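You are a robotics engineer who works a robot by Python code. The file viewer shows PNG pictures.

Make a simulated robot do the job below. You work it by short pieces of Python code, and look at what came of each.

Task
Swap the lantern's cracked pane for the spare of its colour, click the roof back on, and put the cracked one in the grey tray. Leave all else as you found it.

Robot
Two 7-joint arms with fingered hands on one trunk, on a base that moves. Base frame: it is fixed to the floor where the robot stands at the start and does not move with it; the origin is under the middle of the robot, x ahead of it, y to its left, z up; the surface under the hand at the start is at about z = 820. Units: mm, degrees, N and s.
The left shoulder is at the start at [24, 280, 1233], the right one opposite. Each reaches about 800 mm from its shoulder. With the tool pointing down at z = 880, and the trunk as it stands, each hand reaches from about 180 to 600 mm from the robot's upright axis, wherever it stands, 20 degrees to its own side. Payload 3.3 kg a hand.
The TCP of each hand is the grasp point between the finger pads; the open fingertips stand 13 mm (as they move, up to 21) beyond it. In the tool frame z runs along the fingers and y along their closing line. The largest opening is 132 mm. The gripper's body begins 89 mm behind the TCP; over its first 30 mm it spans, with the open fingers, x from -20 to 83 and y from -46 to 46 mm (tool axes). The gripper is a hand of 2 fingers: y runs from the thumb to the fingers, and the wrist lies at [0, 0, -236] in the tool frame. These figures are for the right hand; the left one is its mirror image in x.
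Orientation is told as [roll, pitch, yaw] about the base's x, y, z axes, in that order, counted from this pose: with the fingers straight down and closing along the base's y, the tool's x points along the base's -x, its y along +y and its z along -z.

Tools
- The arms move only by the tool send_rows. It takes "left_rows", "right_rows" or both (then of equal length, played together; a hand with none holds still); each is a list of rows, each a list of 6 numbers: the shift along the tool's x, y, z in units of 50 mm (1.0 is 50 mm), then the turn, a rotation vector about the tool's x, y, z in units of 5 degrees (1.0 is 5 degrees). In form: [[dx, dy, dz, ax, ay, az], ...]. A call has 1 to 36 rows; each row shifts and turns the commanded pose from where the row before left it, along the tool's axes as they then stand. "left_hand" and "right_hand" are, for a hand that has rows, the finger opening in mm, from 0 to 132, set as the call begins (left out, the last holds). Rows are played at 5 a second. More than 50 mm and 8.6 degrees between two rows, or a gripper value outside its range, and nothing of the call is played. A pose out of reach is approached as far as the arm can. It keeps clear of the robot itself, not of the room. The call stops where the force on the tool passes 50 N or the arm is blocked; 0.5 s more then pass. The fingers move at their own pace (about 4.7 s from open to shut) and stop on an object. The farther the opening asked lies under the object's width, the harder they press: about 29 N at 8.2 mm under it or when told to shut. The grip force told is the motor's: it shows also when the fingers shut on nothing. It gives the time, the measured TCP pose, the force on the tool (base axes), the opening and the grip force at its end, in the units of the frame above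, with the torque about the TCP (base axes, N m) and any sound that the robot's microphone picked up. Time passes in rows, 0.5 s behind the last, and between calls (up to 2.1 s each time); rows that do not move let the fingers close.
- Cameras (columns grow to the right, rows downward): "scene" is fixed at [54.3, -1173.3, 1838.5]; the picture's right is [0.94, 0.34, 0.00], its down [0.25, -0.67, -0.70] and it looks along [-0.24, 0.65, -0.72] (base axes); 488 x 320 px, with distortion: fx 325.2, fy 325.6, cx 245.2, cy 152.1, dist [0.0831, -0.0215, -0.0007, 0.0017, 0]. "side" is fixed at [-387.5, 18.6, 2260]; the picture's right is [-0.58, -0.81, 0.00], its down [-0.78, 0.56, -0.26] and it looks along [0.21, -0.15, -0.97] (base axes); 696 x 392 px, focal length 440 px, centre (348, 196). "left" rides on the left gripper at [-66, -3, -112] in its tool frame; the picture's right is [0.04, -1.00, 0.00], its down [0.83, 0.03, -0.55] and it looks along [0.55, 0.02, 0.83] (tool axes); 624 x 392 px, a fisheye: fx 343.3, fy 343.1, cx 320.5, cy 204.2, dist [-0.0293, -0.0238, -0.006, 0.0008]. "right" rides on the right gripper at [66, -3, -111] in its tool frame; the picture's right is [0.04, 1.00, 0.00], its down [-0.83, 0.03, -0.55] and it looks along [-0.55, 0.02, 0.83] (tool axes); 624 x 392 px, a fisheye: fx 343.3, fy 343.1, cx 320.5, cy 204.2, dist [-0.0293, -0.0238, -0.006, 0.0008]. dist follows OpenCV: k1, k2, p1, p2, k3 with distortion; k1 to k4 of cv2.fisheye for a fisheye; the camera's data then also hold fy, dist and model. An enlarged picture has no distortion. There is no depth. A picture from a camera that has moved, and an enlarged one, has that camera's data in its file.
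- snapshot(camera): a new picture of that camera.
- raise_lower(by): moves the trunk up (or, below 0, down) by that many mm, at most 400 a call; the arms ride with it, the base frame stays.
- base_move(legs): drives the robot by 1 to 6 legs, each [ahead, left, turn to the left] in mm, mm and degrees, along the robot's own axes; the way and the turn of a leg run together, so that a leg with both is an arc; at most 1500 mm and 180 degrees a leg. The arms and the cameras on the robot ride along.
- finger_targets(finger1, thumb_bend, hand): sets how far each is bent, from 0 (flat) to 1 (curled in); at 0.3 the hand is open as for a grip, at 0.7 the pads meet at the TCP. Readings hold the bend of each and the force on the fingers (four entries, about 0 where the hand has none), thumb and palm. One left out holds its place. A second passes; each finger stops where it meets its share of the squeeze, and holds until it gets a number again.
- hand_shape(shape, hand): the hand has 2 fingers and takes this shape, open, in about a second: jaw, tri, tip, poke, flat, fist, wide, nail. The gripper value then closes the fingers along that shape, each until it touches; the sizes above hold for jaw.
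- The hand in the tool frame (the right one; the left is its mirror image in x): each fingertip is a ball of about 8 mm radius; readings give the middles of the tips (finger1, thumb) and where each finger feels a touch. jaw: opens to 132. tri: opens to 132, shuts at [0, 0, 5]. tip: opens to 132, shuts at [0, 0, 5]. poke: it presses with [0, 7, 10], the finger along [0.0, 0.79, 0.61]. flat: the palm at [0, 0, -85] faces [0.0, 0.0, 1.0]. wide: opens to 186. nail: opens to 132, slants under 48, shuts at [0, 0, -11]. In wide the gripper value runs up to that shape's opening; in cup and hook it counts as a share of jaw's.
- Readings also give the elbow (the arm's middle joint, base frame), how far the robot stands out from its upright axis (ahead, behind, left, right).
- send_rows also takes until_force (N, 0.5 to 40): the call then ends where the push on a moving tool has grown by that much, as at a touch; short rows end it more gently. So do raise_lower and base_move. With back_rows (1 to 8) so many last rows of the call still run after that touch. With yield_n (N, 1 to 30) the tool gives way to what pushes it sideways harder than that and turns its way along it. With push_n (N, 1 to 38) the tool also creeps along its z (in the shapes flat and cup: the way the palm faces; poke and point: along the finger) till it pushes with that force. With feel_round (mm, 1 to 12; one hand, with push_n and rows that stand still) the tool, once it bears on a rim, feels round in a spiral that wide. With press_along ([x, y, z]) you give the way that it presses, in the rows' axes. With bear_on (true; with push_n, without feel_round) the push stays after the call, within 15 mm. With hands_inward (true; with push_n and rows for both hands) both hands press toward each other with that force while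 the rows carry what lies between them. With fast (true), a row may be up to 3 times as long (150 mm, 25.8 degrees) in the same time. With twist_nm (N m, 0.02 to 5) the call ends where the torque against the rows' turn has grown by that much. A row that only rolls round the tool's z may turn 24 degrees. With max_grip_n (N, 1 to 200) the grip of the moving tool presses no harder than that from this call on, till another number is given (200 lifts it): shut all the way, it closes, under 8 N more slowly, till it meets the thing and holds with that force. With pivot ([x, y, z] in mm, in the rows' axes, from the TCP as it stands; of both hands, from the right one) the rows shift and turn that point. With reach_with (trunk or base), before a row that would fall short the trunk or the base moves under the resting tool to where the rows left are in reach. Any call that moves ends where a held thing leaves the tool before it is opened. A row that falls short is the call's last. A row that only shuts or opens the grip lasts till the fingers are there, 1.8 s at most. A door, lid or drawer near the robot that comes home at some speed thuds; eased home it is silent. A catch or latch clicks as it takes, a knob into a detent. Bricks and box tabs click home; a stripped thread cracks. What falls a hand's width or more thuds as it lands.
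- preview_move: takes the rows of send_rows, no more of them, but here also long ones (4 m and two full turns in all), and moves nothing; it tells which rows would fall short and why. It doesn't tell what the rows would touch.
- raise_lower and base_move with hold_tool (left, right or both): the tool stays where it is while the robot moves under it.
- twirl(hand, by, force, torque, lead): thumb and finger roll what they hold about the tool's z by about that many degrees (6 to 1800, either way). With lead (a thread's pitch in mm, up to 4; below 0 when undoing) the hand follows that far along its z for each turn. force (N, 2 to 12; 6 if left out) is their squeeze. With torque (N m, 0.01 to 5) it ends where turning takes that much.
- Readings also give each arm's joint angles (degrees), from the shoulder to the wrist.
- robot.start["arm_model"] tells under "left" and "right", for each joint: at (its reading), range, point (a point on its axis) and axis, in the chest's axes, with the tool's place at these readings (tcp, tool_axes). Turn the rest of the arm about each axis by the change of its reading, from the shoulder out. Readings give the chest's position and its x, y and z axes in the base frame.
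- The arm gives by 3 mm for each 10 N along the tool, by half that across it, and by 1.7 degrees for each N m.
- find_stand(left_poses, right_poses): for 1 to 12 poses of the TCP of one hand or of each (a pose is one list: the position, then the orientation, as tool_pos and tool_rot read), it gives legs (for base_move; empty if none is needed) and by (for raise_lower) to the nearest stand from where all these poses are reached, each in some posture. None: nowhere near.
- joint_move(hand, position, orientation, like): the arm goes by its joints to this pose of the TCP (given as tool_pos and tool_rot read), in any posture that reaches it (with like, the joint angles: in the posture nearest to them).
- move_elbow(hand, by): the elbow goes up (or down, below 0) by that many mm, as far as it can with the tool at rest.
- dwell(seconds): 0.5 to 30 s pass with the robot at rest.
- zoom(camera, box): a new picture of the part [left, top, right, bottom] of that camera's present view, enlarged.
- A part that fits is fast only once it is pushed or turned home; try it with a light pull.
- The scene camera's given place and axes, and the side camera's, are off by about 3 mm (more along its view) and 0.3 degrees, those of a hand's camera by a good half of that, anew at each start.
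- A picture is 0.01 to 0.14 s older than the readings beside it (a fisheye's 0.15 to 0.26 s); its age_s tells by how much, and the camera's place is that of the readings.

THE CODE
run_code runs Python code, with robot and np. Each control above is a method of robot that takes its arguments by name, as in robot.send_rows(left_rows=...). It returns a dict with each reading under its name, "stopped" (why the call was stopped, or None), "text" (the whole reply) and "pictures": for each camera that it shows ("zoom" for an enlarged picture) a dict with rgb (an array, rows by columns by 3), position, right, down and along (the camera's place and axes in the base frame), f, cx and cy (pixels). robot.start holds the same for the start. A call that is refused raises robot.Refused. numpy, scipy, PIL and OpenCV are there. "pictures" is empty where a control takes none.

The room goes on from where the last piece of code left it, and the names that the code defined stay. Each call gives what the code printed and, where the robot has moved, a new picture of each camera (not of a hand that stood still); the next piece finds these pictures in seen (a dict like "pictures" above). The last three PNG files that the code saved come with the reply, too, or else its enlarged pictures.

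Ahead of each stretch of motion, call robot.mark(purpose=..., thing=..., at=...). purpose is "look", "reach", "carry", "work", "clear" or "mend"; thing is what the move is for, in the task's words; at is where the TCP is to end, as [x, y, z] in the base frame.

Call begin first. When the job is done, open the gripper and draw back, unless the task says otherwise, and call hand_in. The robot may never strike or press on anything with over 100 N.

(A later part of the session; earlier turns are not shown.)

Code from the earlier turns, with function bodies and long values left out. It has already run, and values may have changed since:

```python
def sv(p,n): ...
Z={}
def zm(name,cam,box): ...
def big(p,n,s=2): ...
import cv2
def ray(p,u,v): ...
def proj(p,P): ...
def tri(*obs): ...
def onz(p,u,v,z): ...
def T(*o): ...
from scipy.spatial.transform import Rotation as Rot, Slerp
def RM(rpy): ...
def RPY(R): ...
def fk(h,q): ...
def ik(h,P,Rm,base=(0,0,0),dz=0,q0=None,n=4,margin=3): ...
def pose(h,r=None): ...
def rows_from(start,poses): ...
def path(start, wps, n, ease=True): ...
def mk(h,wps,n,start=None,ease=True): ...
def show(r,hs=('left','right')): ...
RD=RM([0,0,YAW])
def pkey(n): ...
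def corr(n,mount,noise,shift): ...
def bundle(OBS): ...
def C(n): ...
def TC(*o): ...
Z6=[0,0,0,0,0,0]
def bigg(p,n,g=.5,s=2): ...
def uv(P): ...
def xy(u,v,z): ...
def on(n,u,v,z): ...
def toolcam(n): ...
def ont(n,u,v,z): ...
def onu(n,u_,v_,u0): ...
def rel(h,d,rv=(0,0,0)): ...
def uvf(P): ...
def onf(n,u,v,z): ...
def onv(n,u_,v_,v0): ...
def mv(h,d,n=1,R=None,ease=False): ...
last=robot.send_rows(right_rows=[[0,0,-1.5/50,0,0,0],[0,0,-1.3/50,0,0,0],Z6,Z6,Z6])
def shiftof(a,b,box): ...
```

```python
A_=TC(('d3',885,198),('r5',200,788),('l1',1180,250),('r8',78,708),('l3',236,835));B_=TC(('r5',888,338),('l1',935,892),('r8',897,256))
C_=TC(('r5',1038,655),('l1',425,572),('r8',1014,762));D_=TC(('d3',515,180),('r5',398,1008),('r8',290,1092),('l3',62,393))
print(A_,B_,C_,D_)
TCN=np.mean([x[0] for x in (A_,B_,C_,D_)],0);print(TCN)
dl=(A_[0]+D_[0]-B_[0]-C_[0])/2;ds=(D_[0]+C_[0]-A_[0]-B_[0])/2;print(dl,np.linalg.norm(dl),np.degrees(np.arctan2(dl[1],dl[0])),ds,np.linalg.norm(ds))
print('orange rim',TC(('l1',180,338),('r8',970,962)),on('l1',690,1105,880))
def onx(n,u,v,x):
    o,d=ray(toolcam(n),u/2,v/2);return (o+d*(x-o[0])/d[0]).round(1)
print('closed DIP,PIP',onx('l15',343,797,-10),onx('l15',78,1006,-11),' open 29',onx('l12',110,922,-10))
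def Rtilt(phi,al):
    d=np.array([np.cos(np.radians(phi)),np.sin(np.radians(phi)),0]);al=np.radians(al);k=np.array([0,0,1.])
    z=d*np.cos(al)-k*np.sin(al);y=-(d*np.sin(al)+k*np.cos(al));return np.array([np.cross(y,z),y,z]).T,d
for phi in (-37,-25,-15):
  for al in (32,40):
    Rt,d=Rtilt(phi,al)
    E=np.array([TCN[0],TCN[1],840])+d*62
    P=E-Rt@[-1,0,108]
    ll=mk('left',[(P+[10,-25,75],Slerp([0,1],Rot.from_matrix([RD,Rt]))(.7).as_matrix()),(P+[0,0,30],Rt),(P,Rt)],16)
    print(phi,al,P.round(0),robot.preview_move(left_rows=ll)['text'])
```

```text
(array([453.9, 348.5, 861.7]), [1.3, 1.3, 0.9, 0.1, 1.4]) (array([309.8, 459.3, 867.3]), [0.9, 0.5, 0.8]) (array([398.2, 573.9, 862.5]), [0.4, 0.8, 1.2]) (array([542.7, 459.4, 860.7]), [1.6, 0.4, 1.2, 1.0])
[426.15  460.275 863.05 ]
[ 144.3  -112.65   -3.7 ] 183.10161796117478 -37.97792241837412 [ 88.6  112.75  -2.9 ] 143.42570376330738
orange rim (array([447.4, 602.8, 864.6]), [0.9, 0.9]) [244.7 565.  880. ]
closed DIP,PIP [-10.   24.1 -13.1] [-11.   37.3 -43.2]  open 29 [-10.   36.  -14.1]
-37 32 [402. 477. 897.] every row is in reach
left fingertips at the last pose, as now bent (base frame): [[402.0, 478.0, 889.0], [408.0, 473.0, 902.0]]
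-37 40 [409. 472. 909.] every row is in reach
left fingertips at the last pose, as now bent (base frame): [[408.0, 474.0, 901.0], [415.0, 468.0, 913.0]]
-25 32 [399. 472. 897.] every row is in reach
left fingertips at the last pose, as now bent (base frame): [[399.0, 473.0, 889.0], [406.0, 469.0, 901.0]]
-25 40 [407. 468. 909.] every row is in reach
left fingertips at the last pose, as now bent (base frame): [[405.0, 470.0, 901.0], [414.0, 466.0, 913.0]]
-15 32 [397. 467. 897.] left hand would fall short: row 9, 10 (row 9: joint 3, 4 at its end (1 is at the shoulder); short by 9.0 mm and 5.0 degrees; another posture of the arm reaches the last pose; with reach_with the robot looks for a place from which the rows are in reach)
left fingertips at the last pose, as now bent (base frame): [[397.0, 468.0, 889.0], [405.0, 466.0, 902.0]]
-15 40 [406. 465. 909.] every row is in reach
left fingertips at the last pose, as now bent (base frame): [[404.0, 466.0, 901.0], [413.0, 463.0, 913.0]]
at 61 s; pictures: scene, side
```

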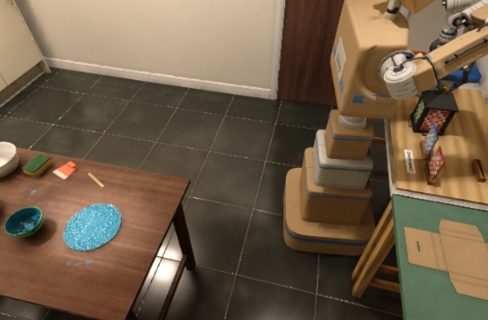

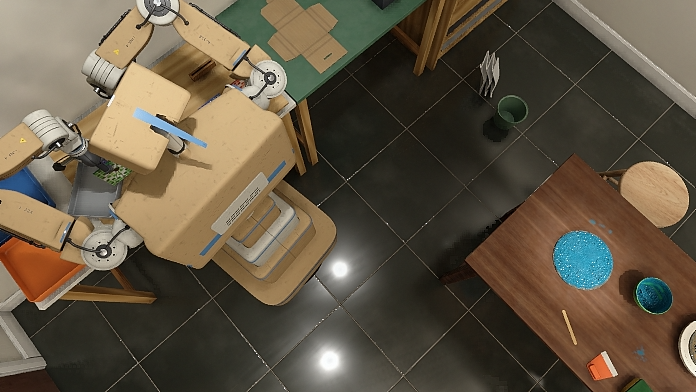

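```python
Rt,dd=Rtilt(-38,35)
E=np.array([TCN[0],TCN[1],840])+dd*66
PT=E-Rt@[-1,0,108];print(PT)
wp=[(PT+[-5,-30,80],Slerp([0,1],Rot.from_matrix([RD,Rt]))(.7).as_matrix()),(PT+[0,0,30],Rt)]
for p_,R_ in path(pose('left'),wp,16)[::2]: print(p_.round(0),(p_+R_@[-45,0,108]).round(0),(p_+R_@[43,0,108]).round(0))
ll=mk('left',wp,16)
p,R=pose('right')
rr=[[0,0,.5/50,0,0,0],Z6,Z6]+mk('right',[(p+[0,0,35],R),([415,140,1105],RD)],9)+[Z6]*4
pv=robot.preview_move(right_rows=rr,left_rows=ll)['text'];print(pv)
if 'short' not in pv:
    robot.mark(purpose='carry',thing="cracked pane",at=list(PT.round(1)))
    last=robot.send_rows(right_rows=rr,left_rows=ll,right_hand=100);show(last)
    bigg(zm('r30','right',[190,200,430,392]),'a.png',.7)
    bigg(zm('l25','left',[180,0,460,300]),'b.png',.7)
    bigg(zm('d6','side',[50,140,150,230]),'c.png',.8)
```

```text
[407.82898133 473.31993033 901.94625513]
[ 386.  360. 1005.] [385. 404. 896.] [393. 316. 897.]
[ 390.  378. 1003.] [407. 417. 894.] [406. 330. 899.]
[ 394.  396. 1000.] [428. 429. 893.] [418. 342. 900.]
[397. 412. 996.] [447. 438. 893.] [428. 352. 901.]
[400. 428. 989.] [465. 444. 893.] [437. 361. 901.]
[403. 443. 982.] [480. 449. 894.] [443. 370. 901.]
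[405. 457. 965.] [493. 453. 888.] [448. 377. 893.]
[407. 470. 939.] [503. 454. 874.] [451. 383. 875.]
every row is in reach
left fingertips at the last pose, as now bent (base frame): [[407.0, 475.0, 924.0], [414.0, 469.0, 936.0]]
right fingertips at the last pose, as now bent (base frame): [[398.0, 139.0, 1100.0], [432.0, 142.0, 1101.0]]
t 64.9 stopped None
left tool_pos=[408.6, 474.0, 931.6] tool_rot=[-55.1, -0.4, 51.8] contact_force=[-0.8, 0.3, -1.1] wrist_torque=[0.0, 0.03, -0.01] gripper_width=1.5 finger_force=22.4 fingertips=[[0.5, 8.5, 4.2], [-0.1, -7.2, 3.8]] joint angles=[91.7, 83.0, -125.5, 122.4, -8.2, 4.0, -115.7]
right tool_pos=[416.3, 139.8, 1106.0] tool_rot=[0.0, 0.1, 96.5] contact_force=[-0.1, 0.4, -0.6] wrist_torque=[0.02, 0.0, 0.01] gripper_width=97.9 finger_force=0.0 fingertips=[[0.2, 56.6, 4.4], [0.1, -58.0, 4.6]] joint angles=[135.8, 2.0, -100.9, 104.0, -68.5, 40.9, 24.2]
   left_touch : [[0.2, 2.9, 5.5], [-0.1, -2.3, 4.4]]
   left joints allow a turn about the tool's z of : [50.0, -280.0]
   right joints allow a turn about the tool's z of : [150.0, -210.0]
r30 (624, 624, 3) 744.1 342.6 69.8
l25 (624, 624, 3) 588.6 313.1 442.7
d6 (392, 696, 3) 1915.3 1428.2 243.9
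at 65 s; pictures: scene, right, left, side, a.png, b.png, c.png
```

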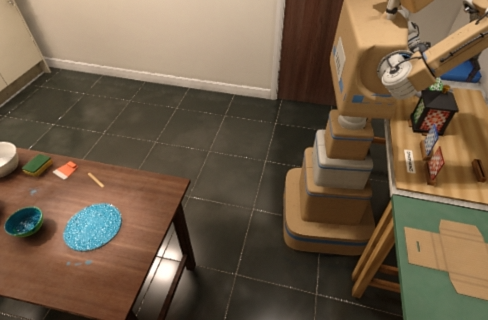

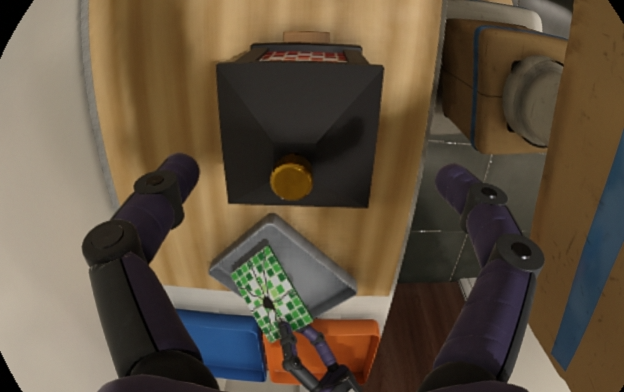

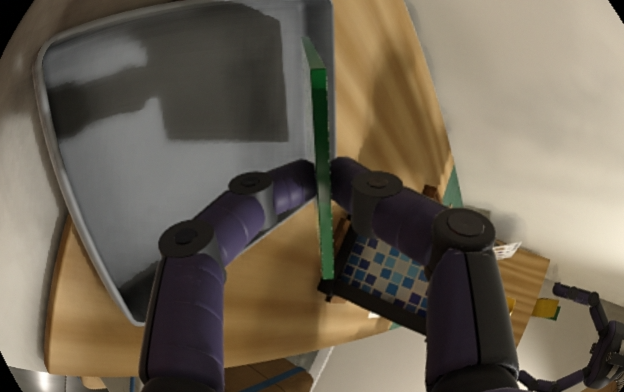

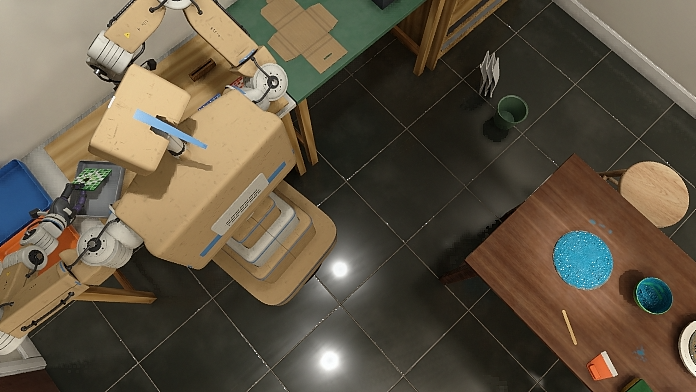

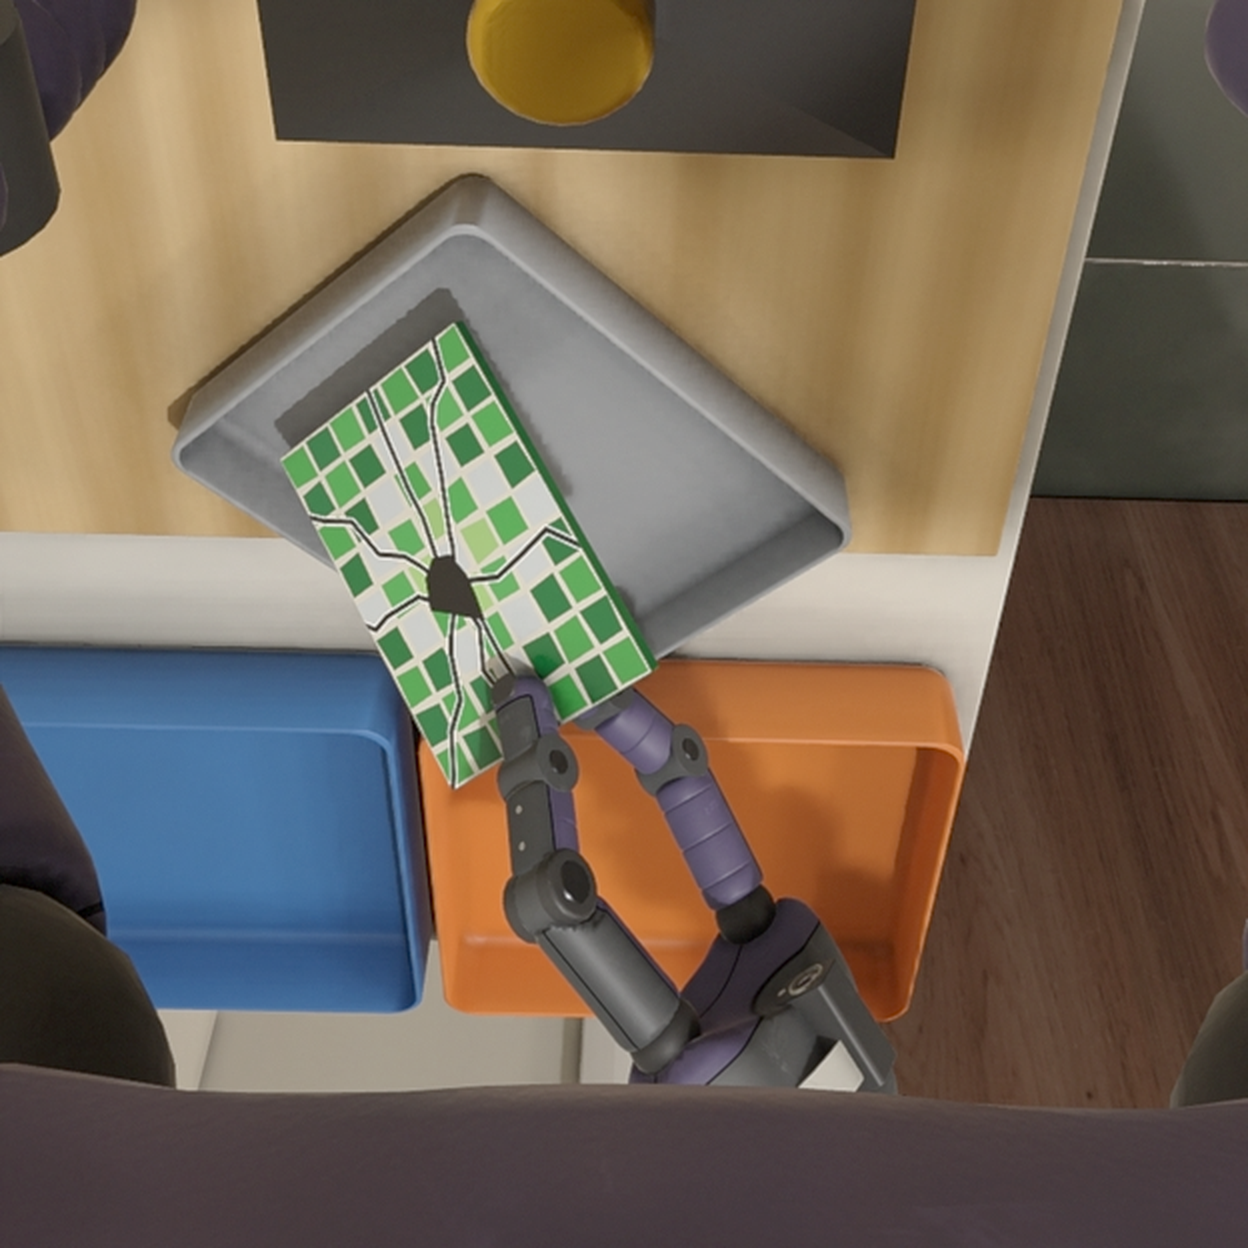

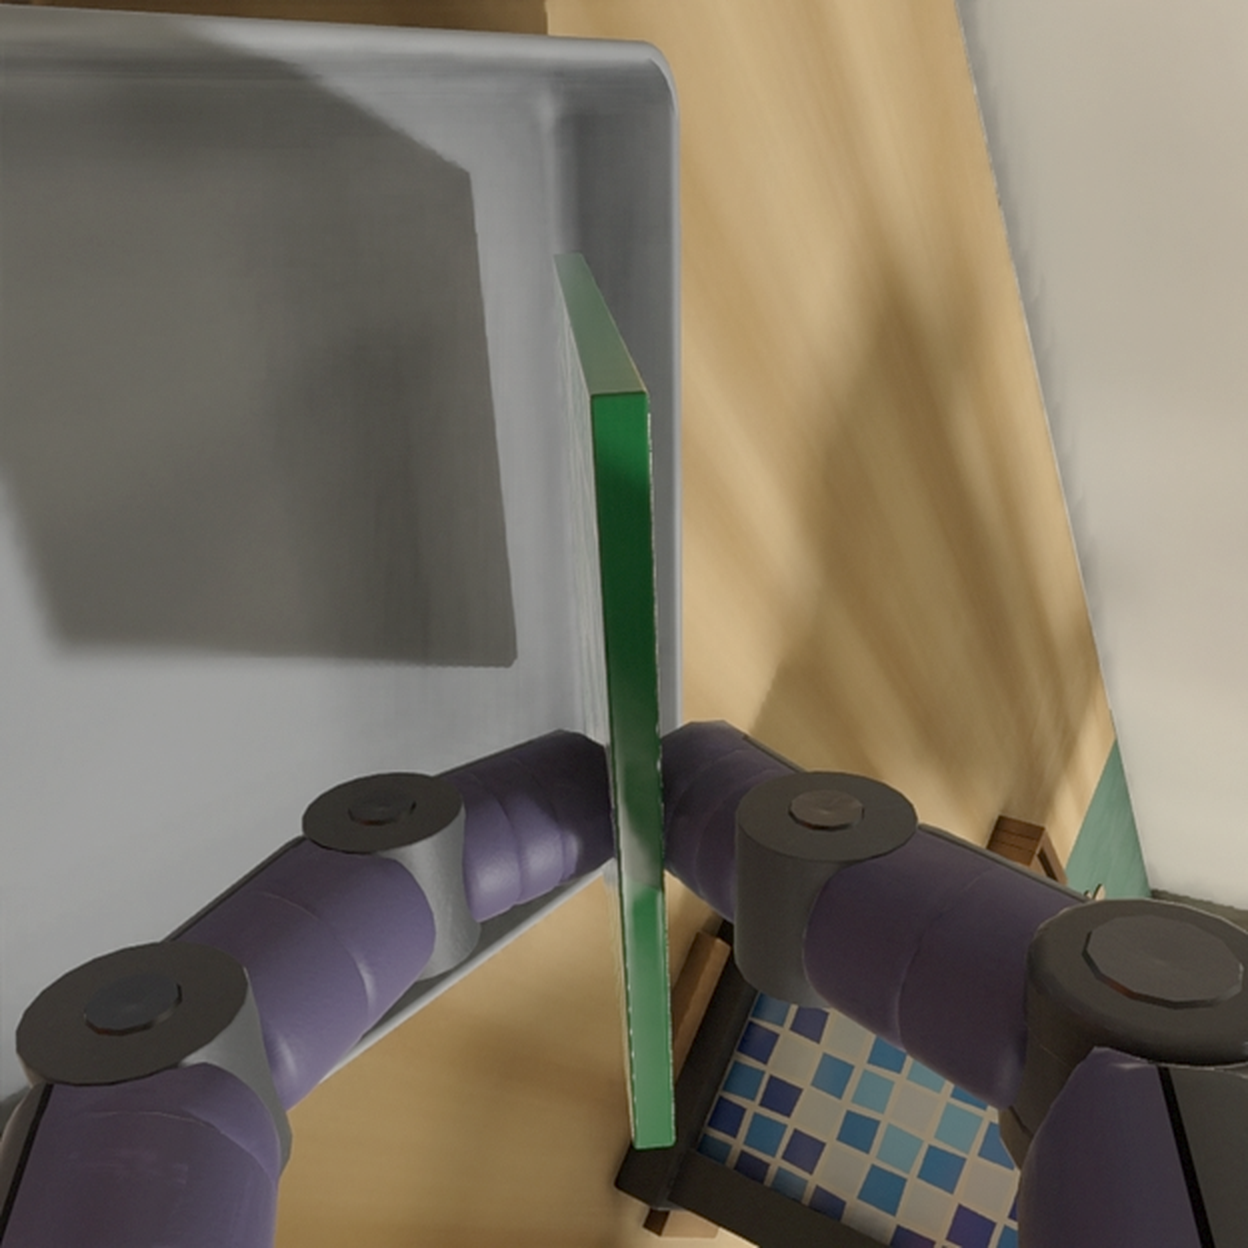

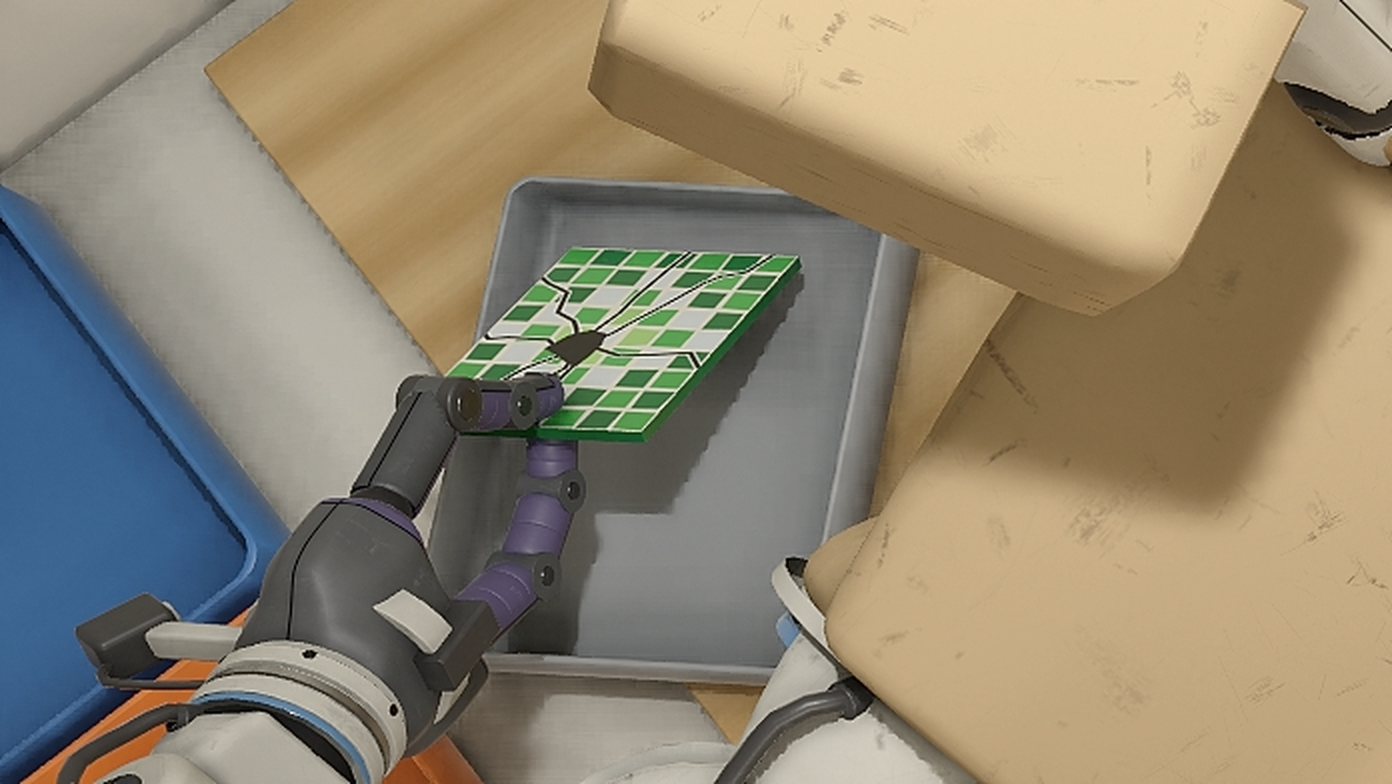

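```python
print(TC(('r30',457,322),('d6',797,256)),TC(('r30',282,459),('d6',572,247),('l25',583,254)))
p,R=pose('left')
ll=rows_from((p,R),[(p+[0,0,-z]-dd*b,R) for z,b in ((6,0),(12,0),(18,0),(22,0),(26,2),(30,5),(33,7))])
pv=robot.preview_move(left_rows=ll)['text'];print(pv)
if 'short' not in pv:
    last=robot.send_rows(left_rows=ll,until_force=3);show(last,['left'])
    bigg(zm('r31','right',[190,200,430,392]),'a.png',.7)
    bigg(zm('l26','left',[60,0,460,340]),'b.png',.7)
```

```text
(array([452.9, 386. , 862.8]), [0.6, 0.6]) (array([506.7, 454.4, 863.3]), [0.5, 1.2, 0.7])
every row is in reach
left fingertips at the last pose, as now bent (base frame): [[402.0, 479.0, 891.0], [409.0, 474.0, 903.0]]
t 67.0 stopped None
left tool_pos=[403.0, 479.1, 898.8] tool_rot=[-55.2, -0.4, 52.0] contact_force=[-0.4, 0.0, -0.4] wrist_torque=[-0.04, -0.03, 0.0] gripper_width=1.5 finger_force=21.9 fingertips=[[0.5, 8.5, 4.2], [-0.1, -7.2, 3.8]] joint angles=[85.2, 80.2, -127.7, 117.9, -0.5, 5.5, -119.2]
   left_touch : [[-0.3, 4.2, 3.8], [-0.1, -0.9, 3.2]]
   left joints allow a turn about the tool's z of : [50.0, -290.0]
r31 (624, 624, 3) 744.1 342.6 69.8
l26 (624, 624, 3) 342.1 448.4 389.6
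at 67 s; pictures: scene, left, side, a.png, b.png
```

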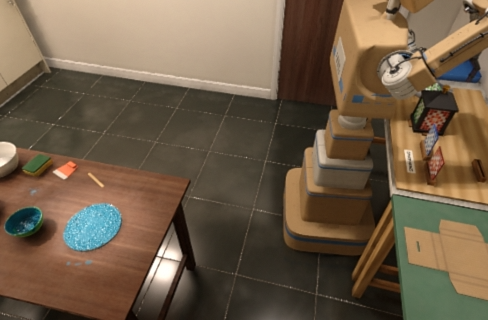

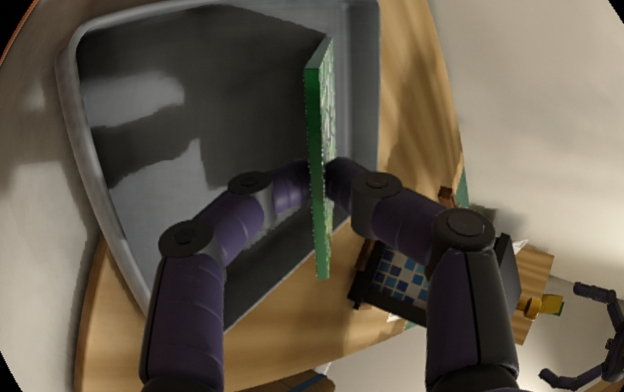

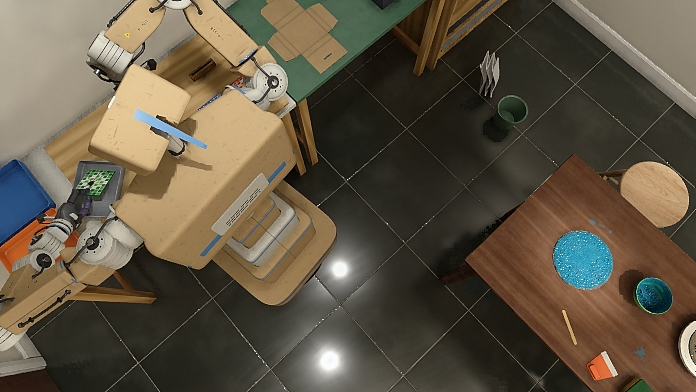

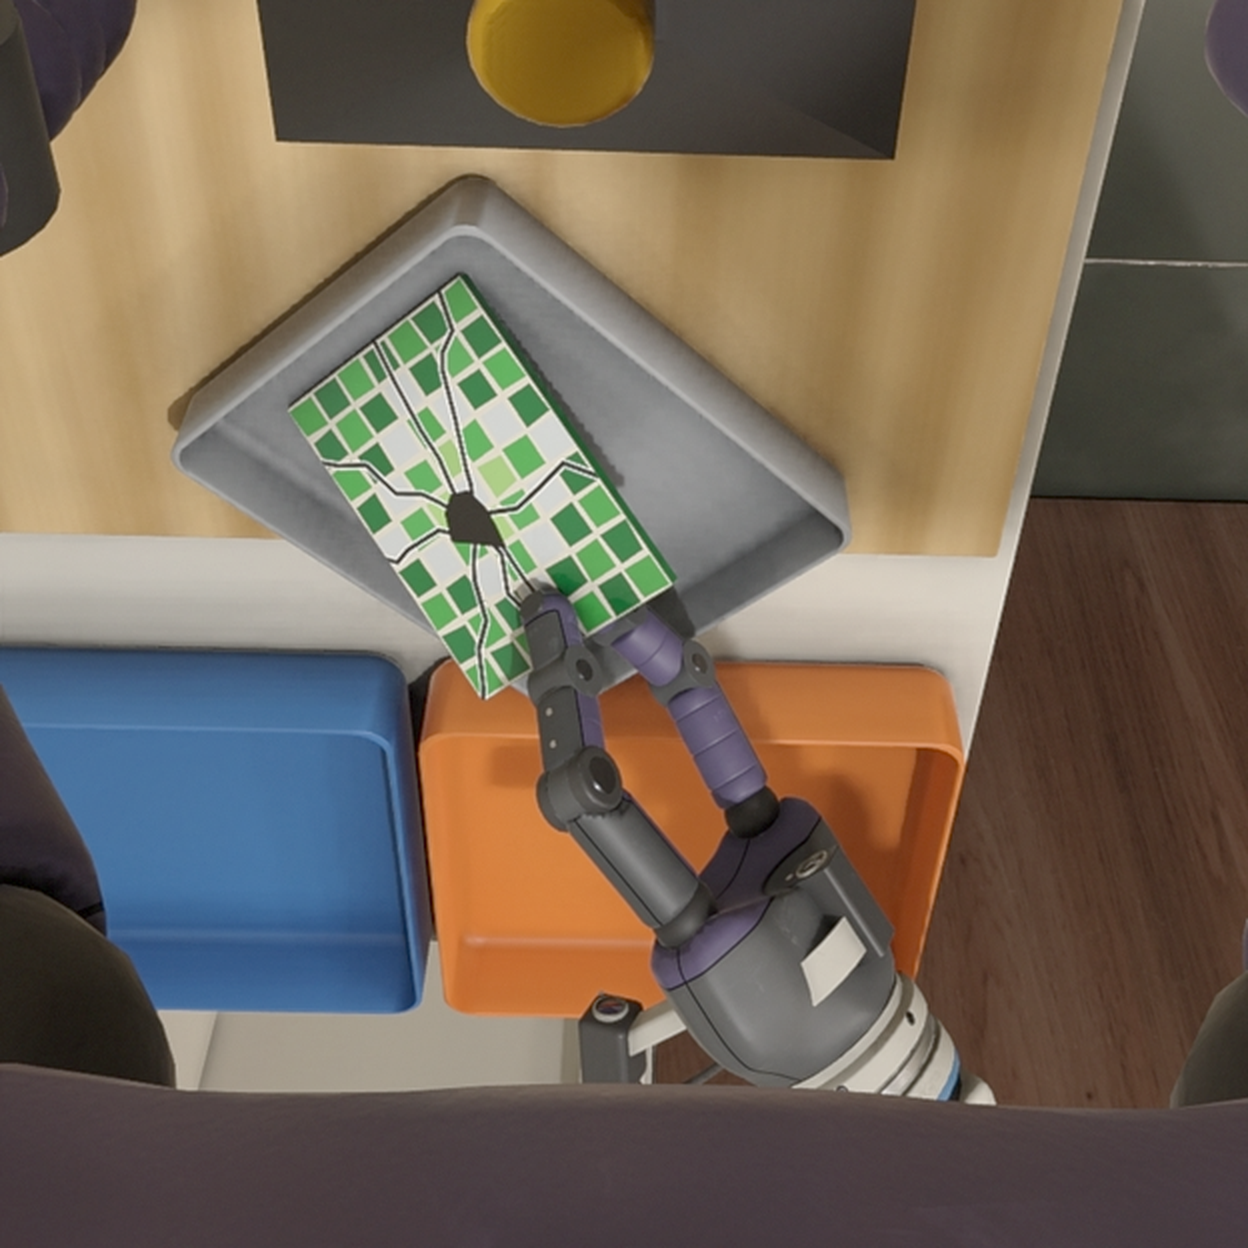

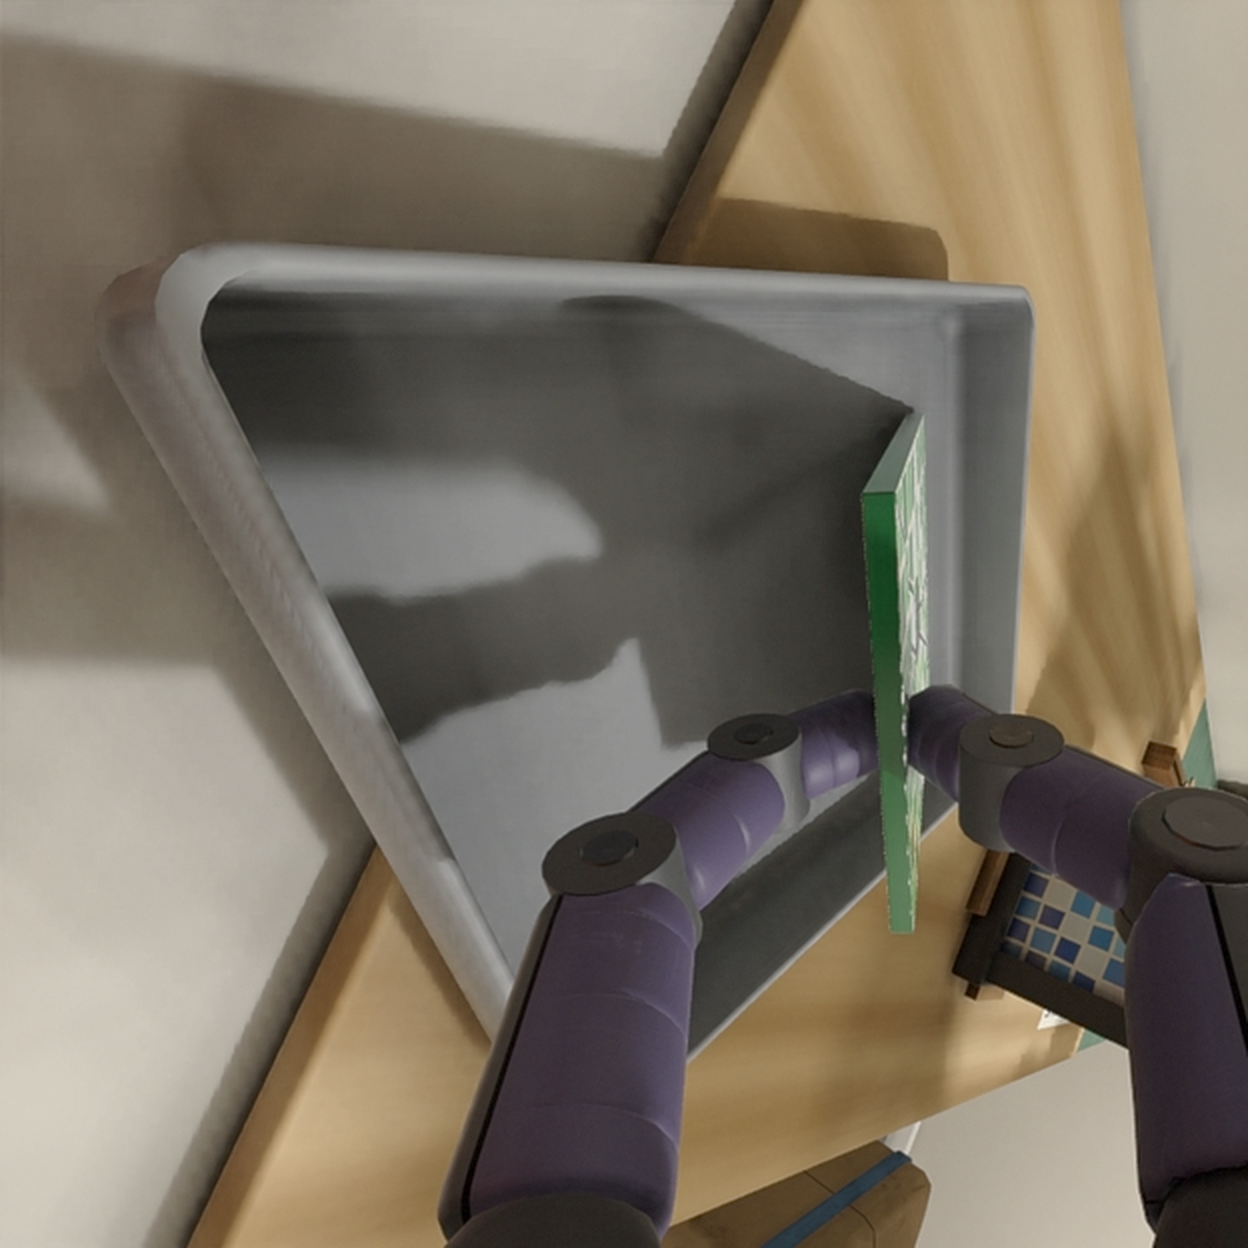

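```python
p,R=pose('left')
end=p-R[:,2]*50+[0,0,65]
ll=[Z6]*6+rows_from((p,R),[(p-R[:,2]*s,R) for s in (5,11,18,27)]+[(p-R[:,2]*38+[0,0,8],R),(p-R[:,2]*46+[0,0,28],R),(p-R[:,2]*50+[0,0,52],R),(end,R)])
pv=robot.preview_move(left_rows=ll)['text'];print(pv)
if 'short' not in pv:
    robot.mark(purpose='clear',thing="cracked pane",at=list(end.round(1)))
    last=robot.send_rows(left_rows=ll,left_hand=36);show(last)
    bigg(zm('r32','right',[190,200,430,392]),'a.png',.7)
    bigg(zm('s14','scene',[385,70,488,200]),'b.png',.7)
    bigg(zm('s15','scene',[395,80,475,140]),'c.png',.8)
    print(shiftof('s2','s15',(352,140,378,182)))
```

```text
every row is in reach
left fingertips at the last pose, as now bent (base frame): [[370.0, 504.0, 984.0], [377.0, 499.0, 997.0]]
t 71.9 stopped None
left tool_pos=[370.2, 504.8, 991.9] tool_rot=[-55.0, -0.5, 52.0] contact_force=[-0.5, -0.2, 0.0] wrist_torque=[0.03, -0.02, -0.02] gripper_width=36.8 finger_force=0.1 fingertips=[[0.1, 26.0, 4.4], [0.2, -26.2, 3.6]] joint angles=[96.5, 98.8, -111.0, 128.6, -27.9, 12.9, -113.2]
right tool_pos=[416.3, 139.8, 1105.9] tool_rot=[0.0, 0.1, 96.4] contact_force=[-0.6, -0.2, 0.2] wrist_torque=[-0.02, -0.01, 0.01] gripper_width=97.9 finger_force=0.1 fingertips=[[0.2, 56.6, 4.4], [0.1, -58.0, 4.6]] joint angles=[135.7, 1.9, -101.0, 103.9, -68.5, 40.9, 24.1]
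   left joints allow a turn about the tool's z of : [60.0, -280.0]
r32 (624, 624, 3) 744.1 342.6 69.8
s14 (321, 488, 3) 819.2 -146.3 202.2
s15 (321, 488, 3) 1773.2 -759.7 384.2
[-0.05 -0.05]
at 72 s; pictures: scene, left, side, a.png, b.png, c.png
```

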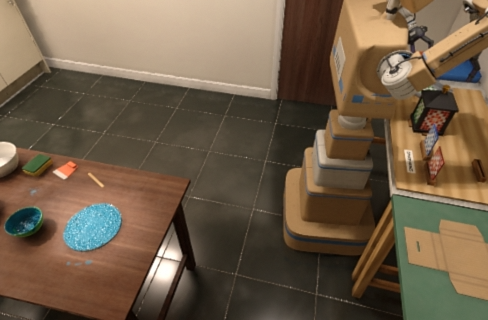

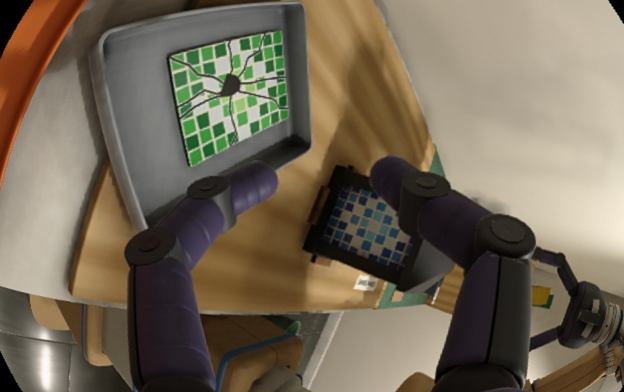

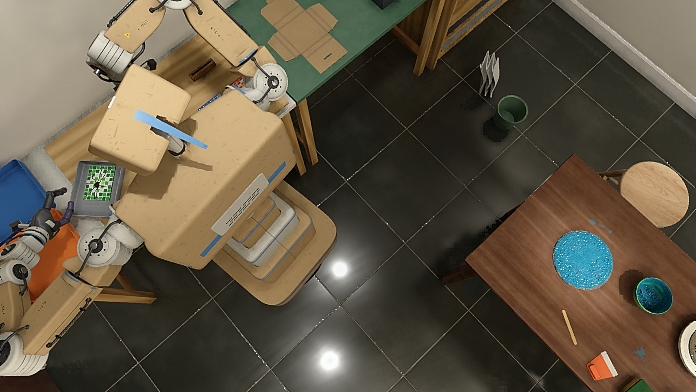

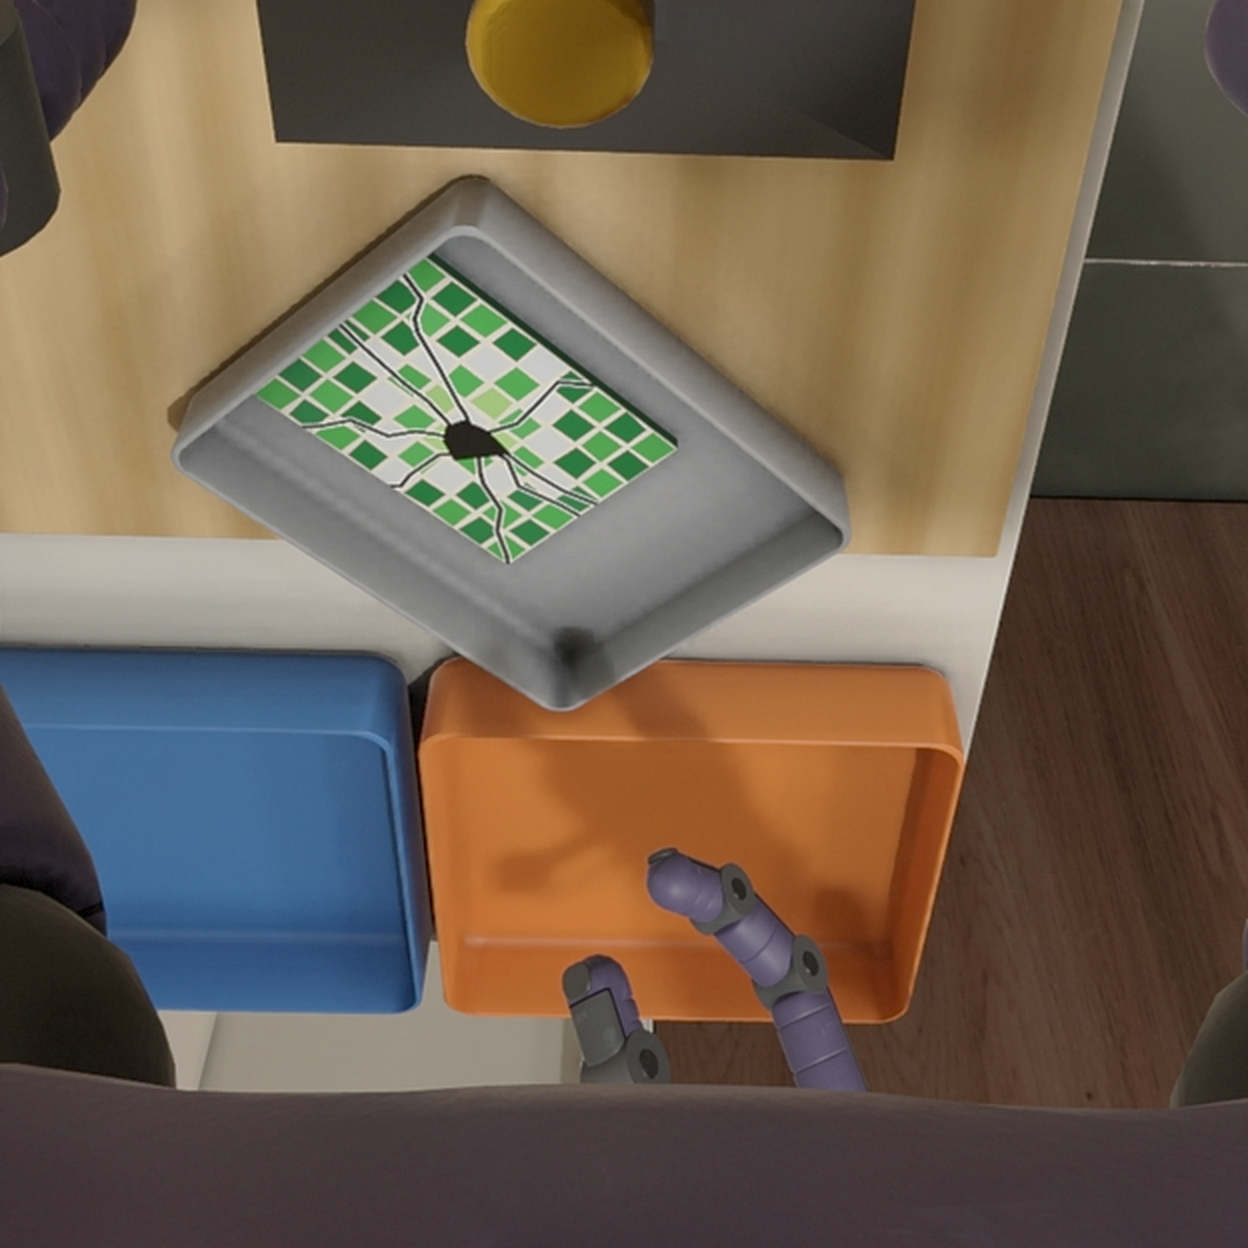

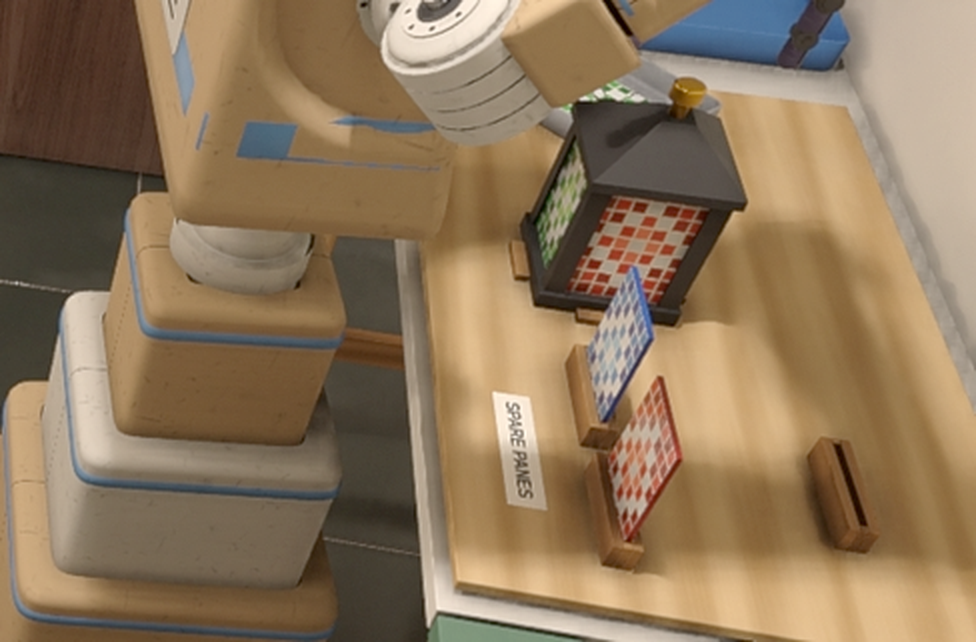

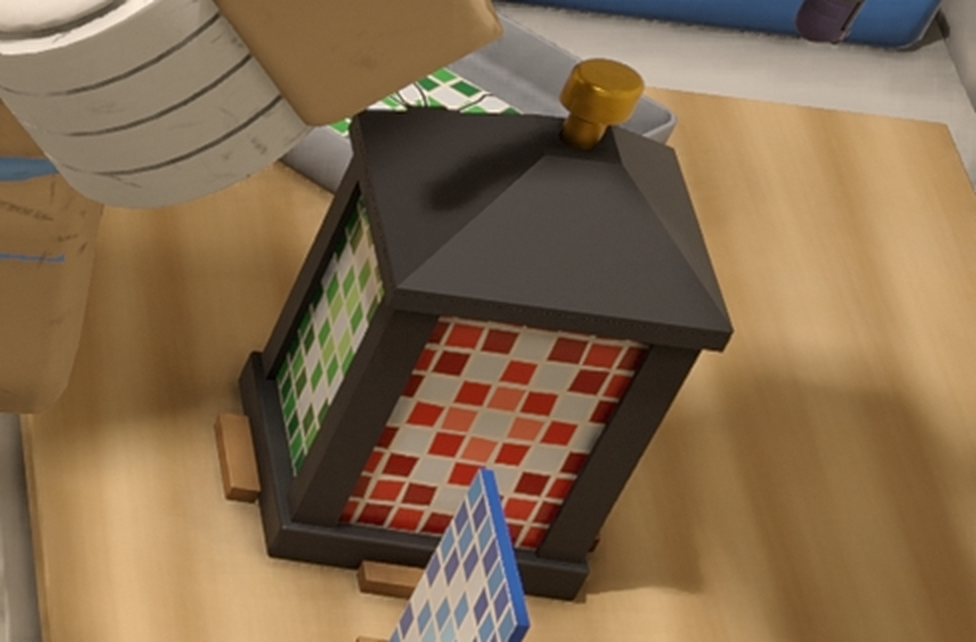

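Request:
hand_in()

```text
Handed in.
```

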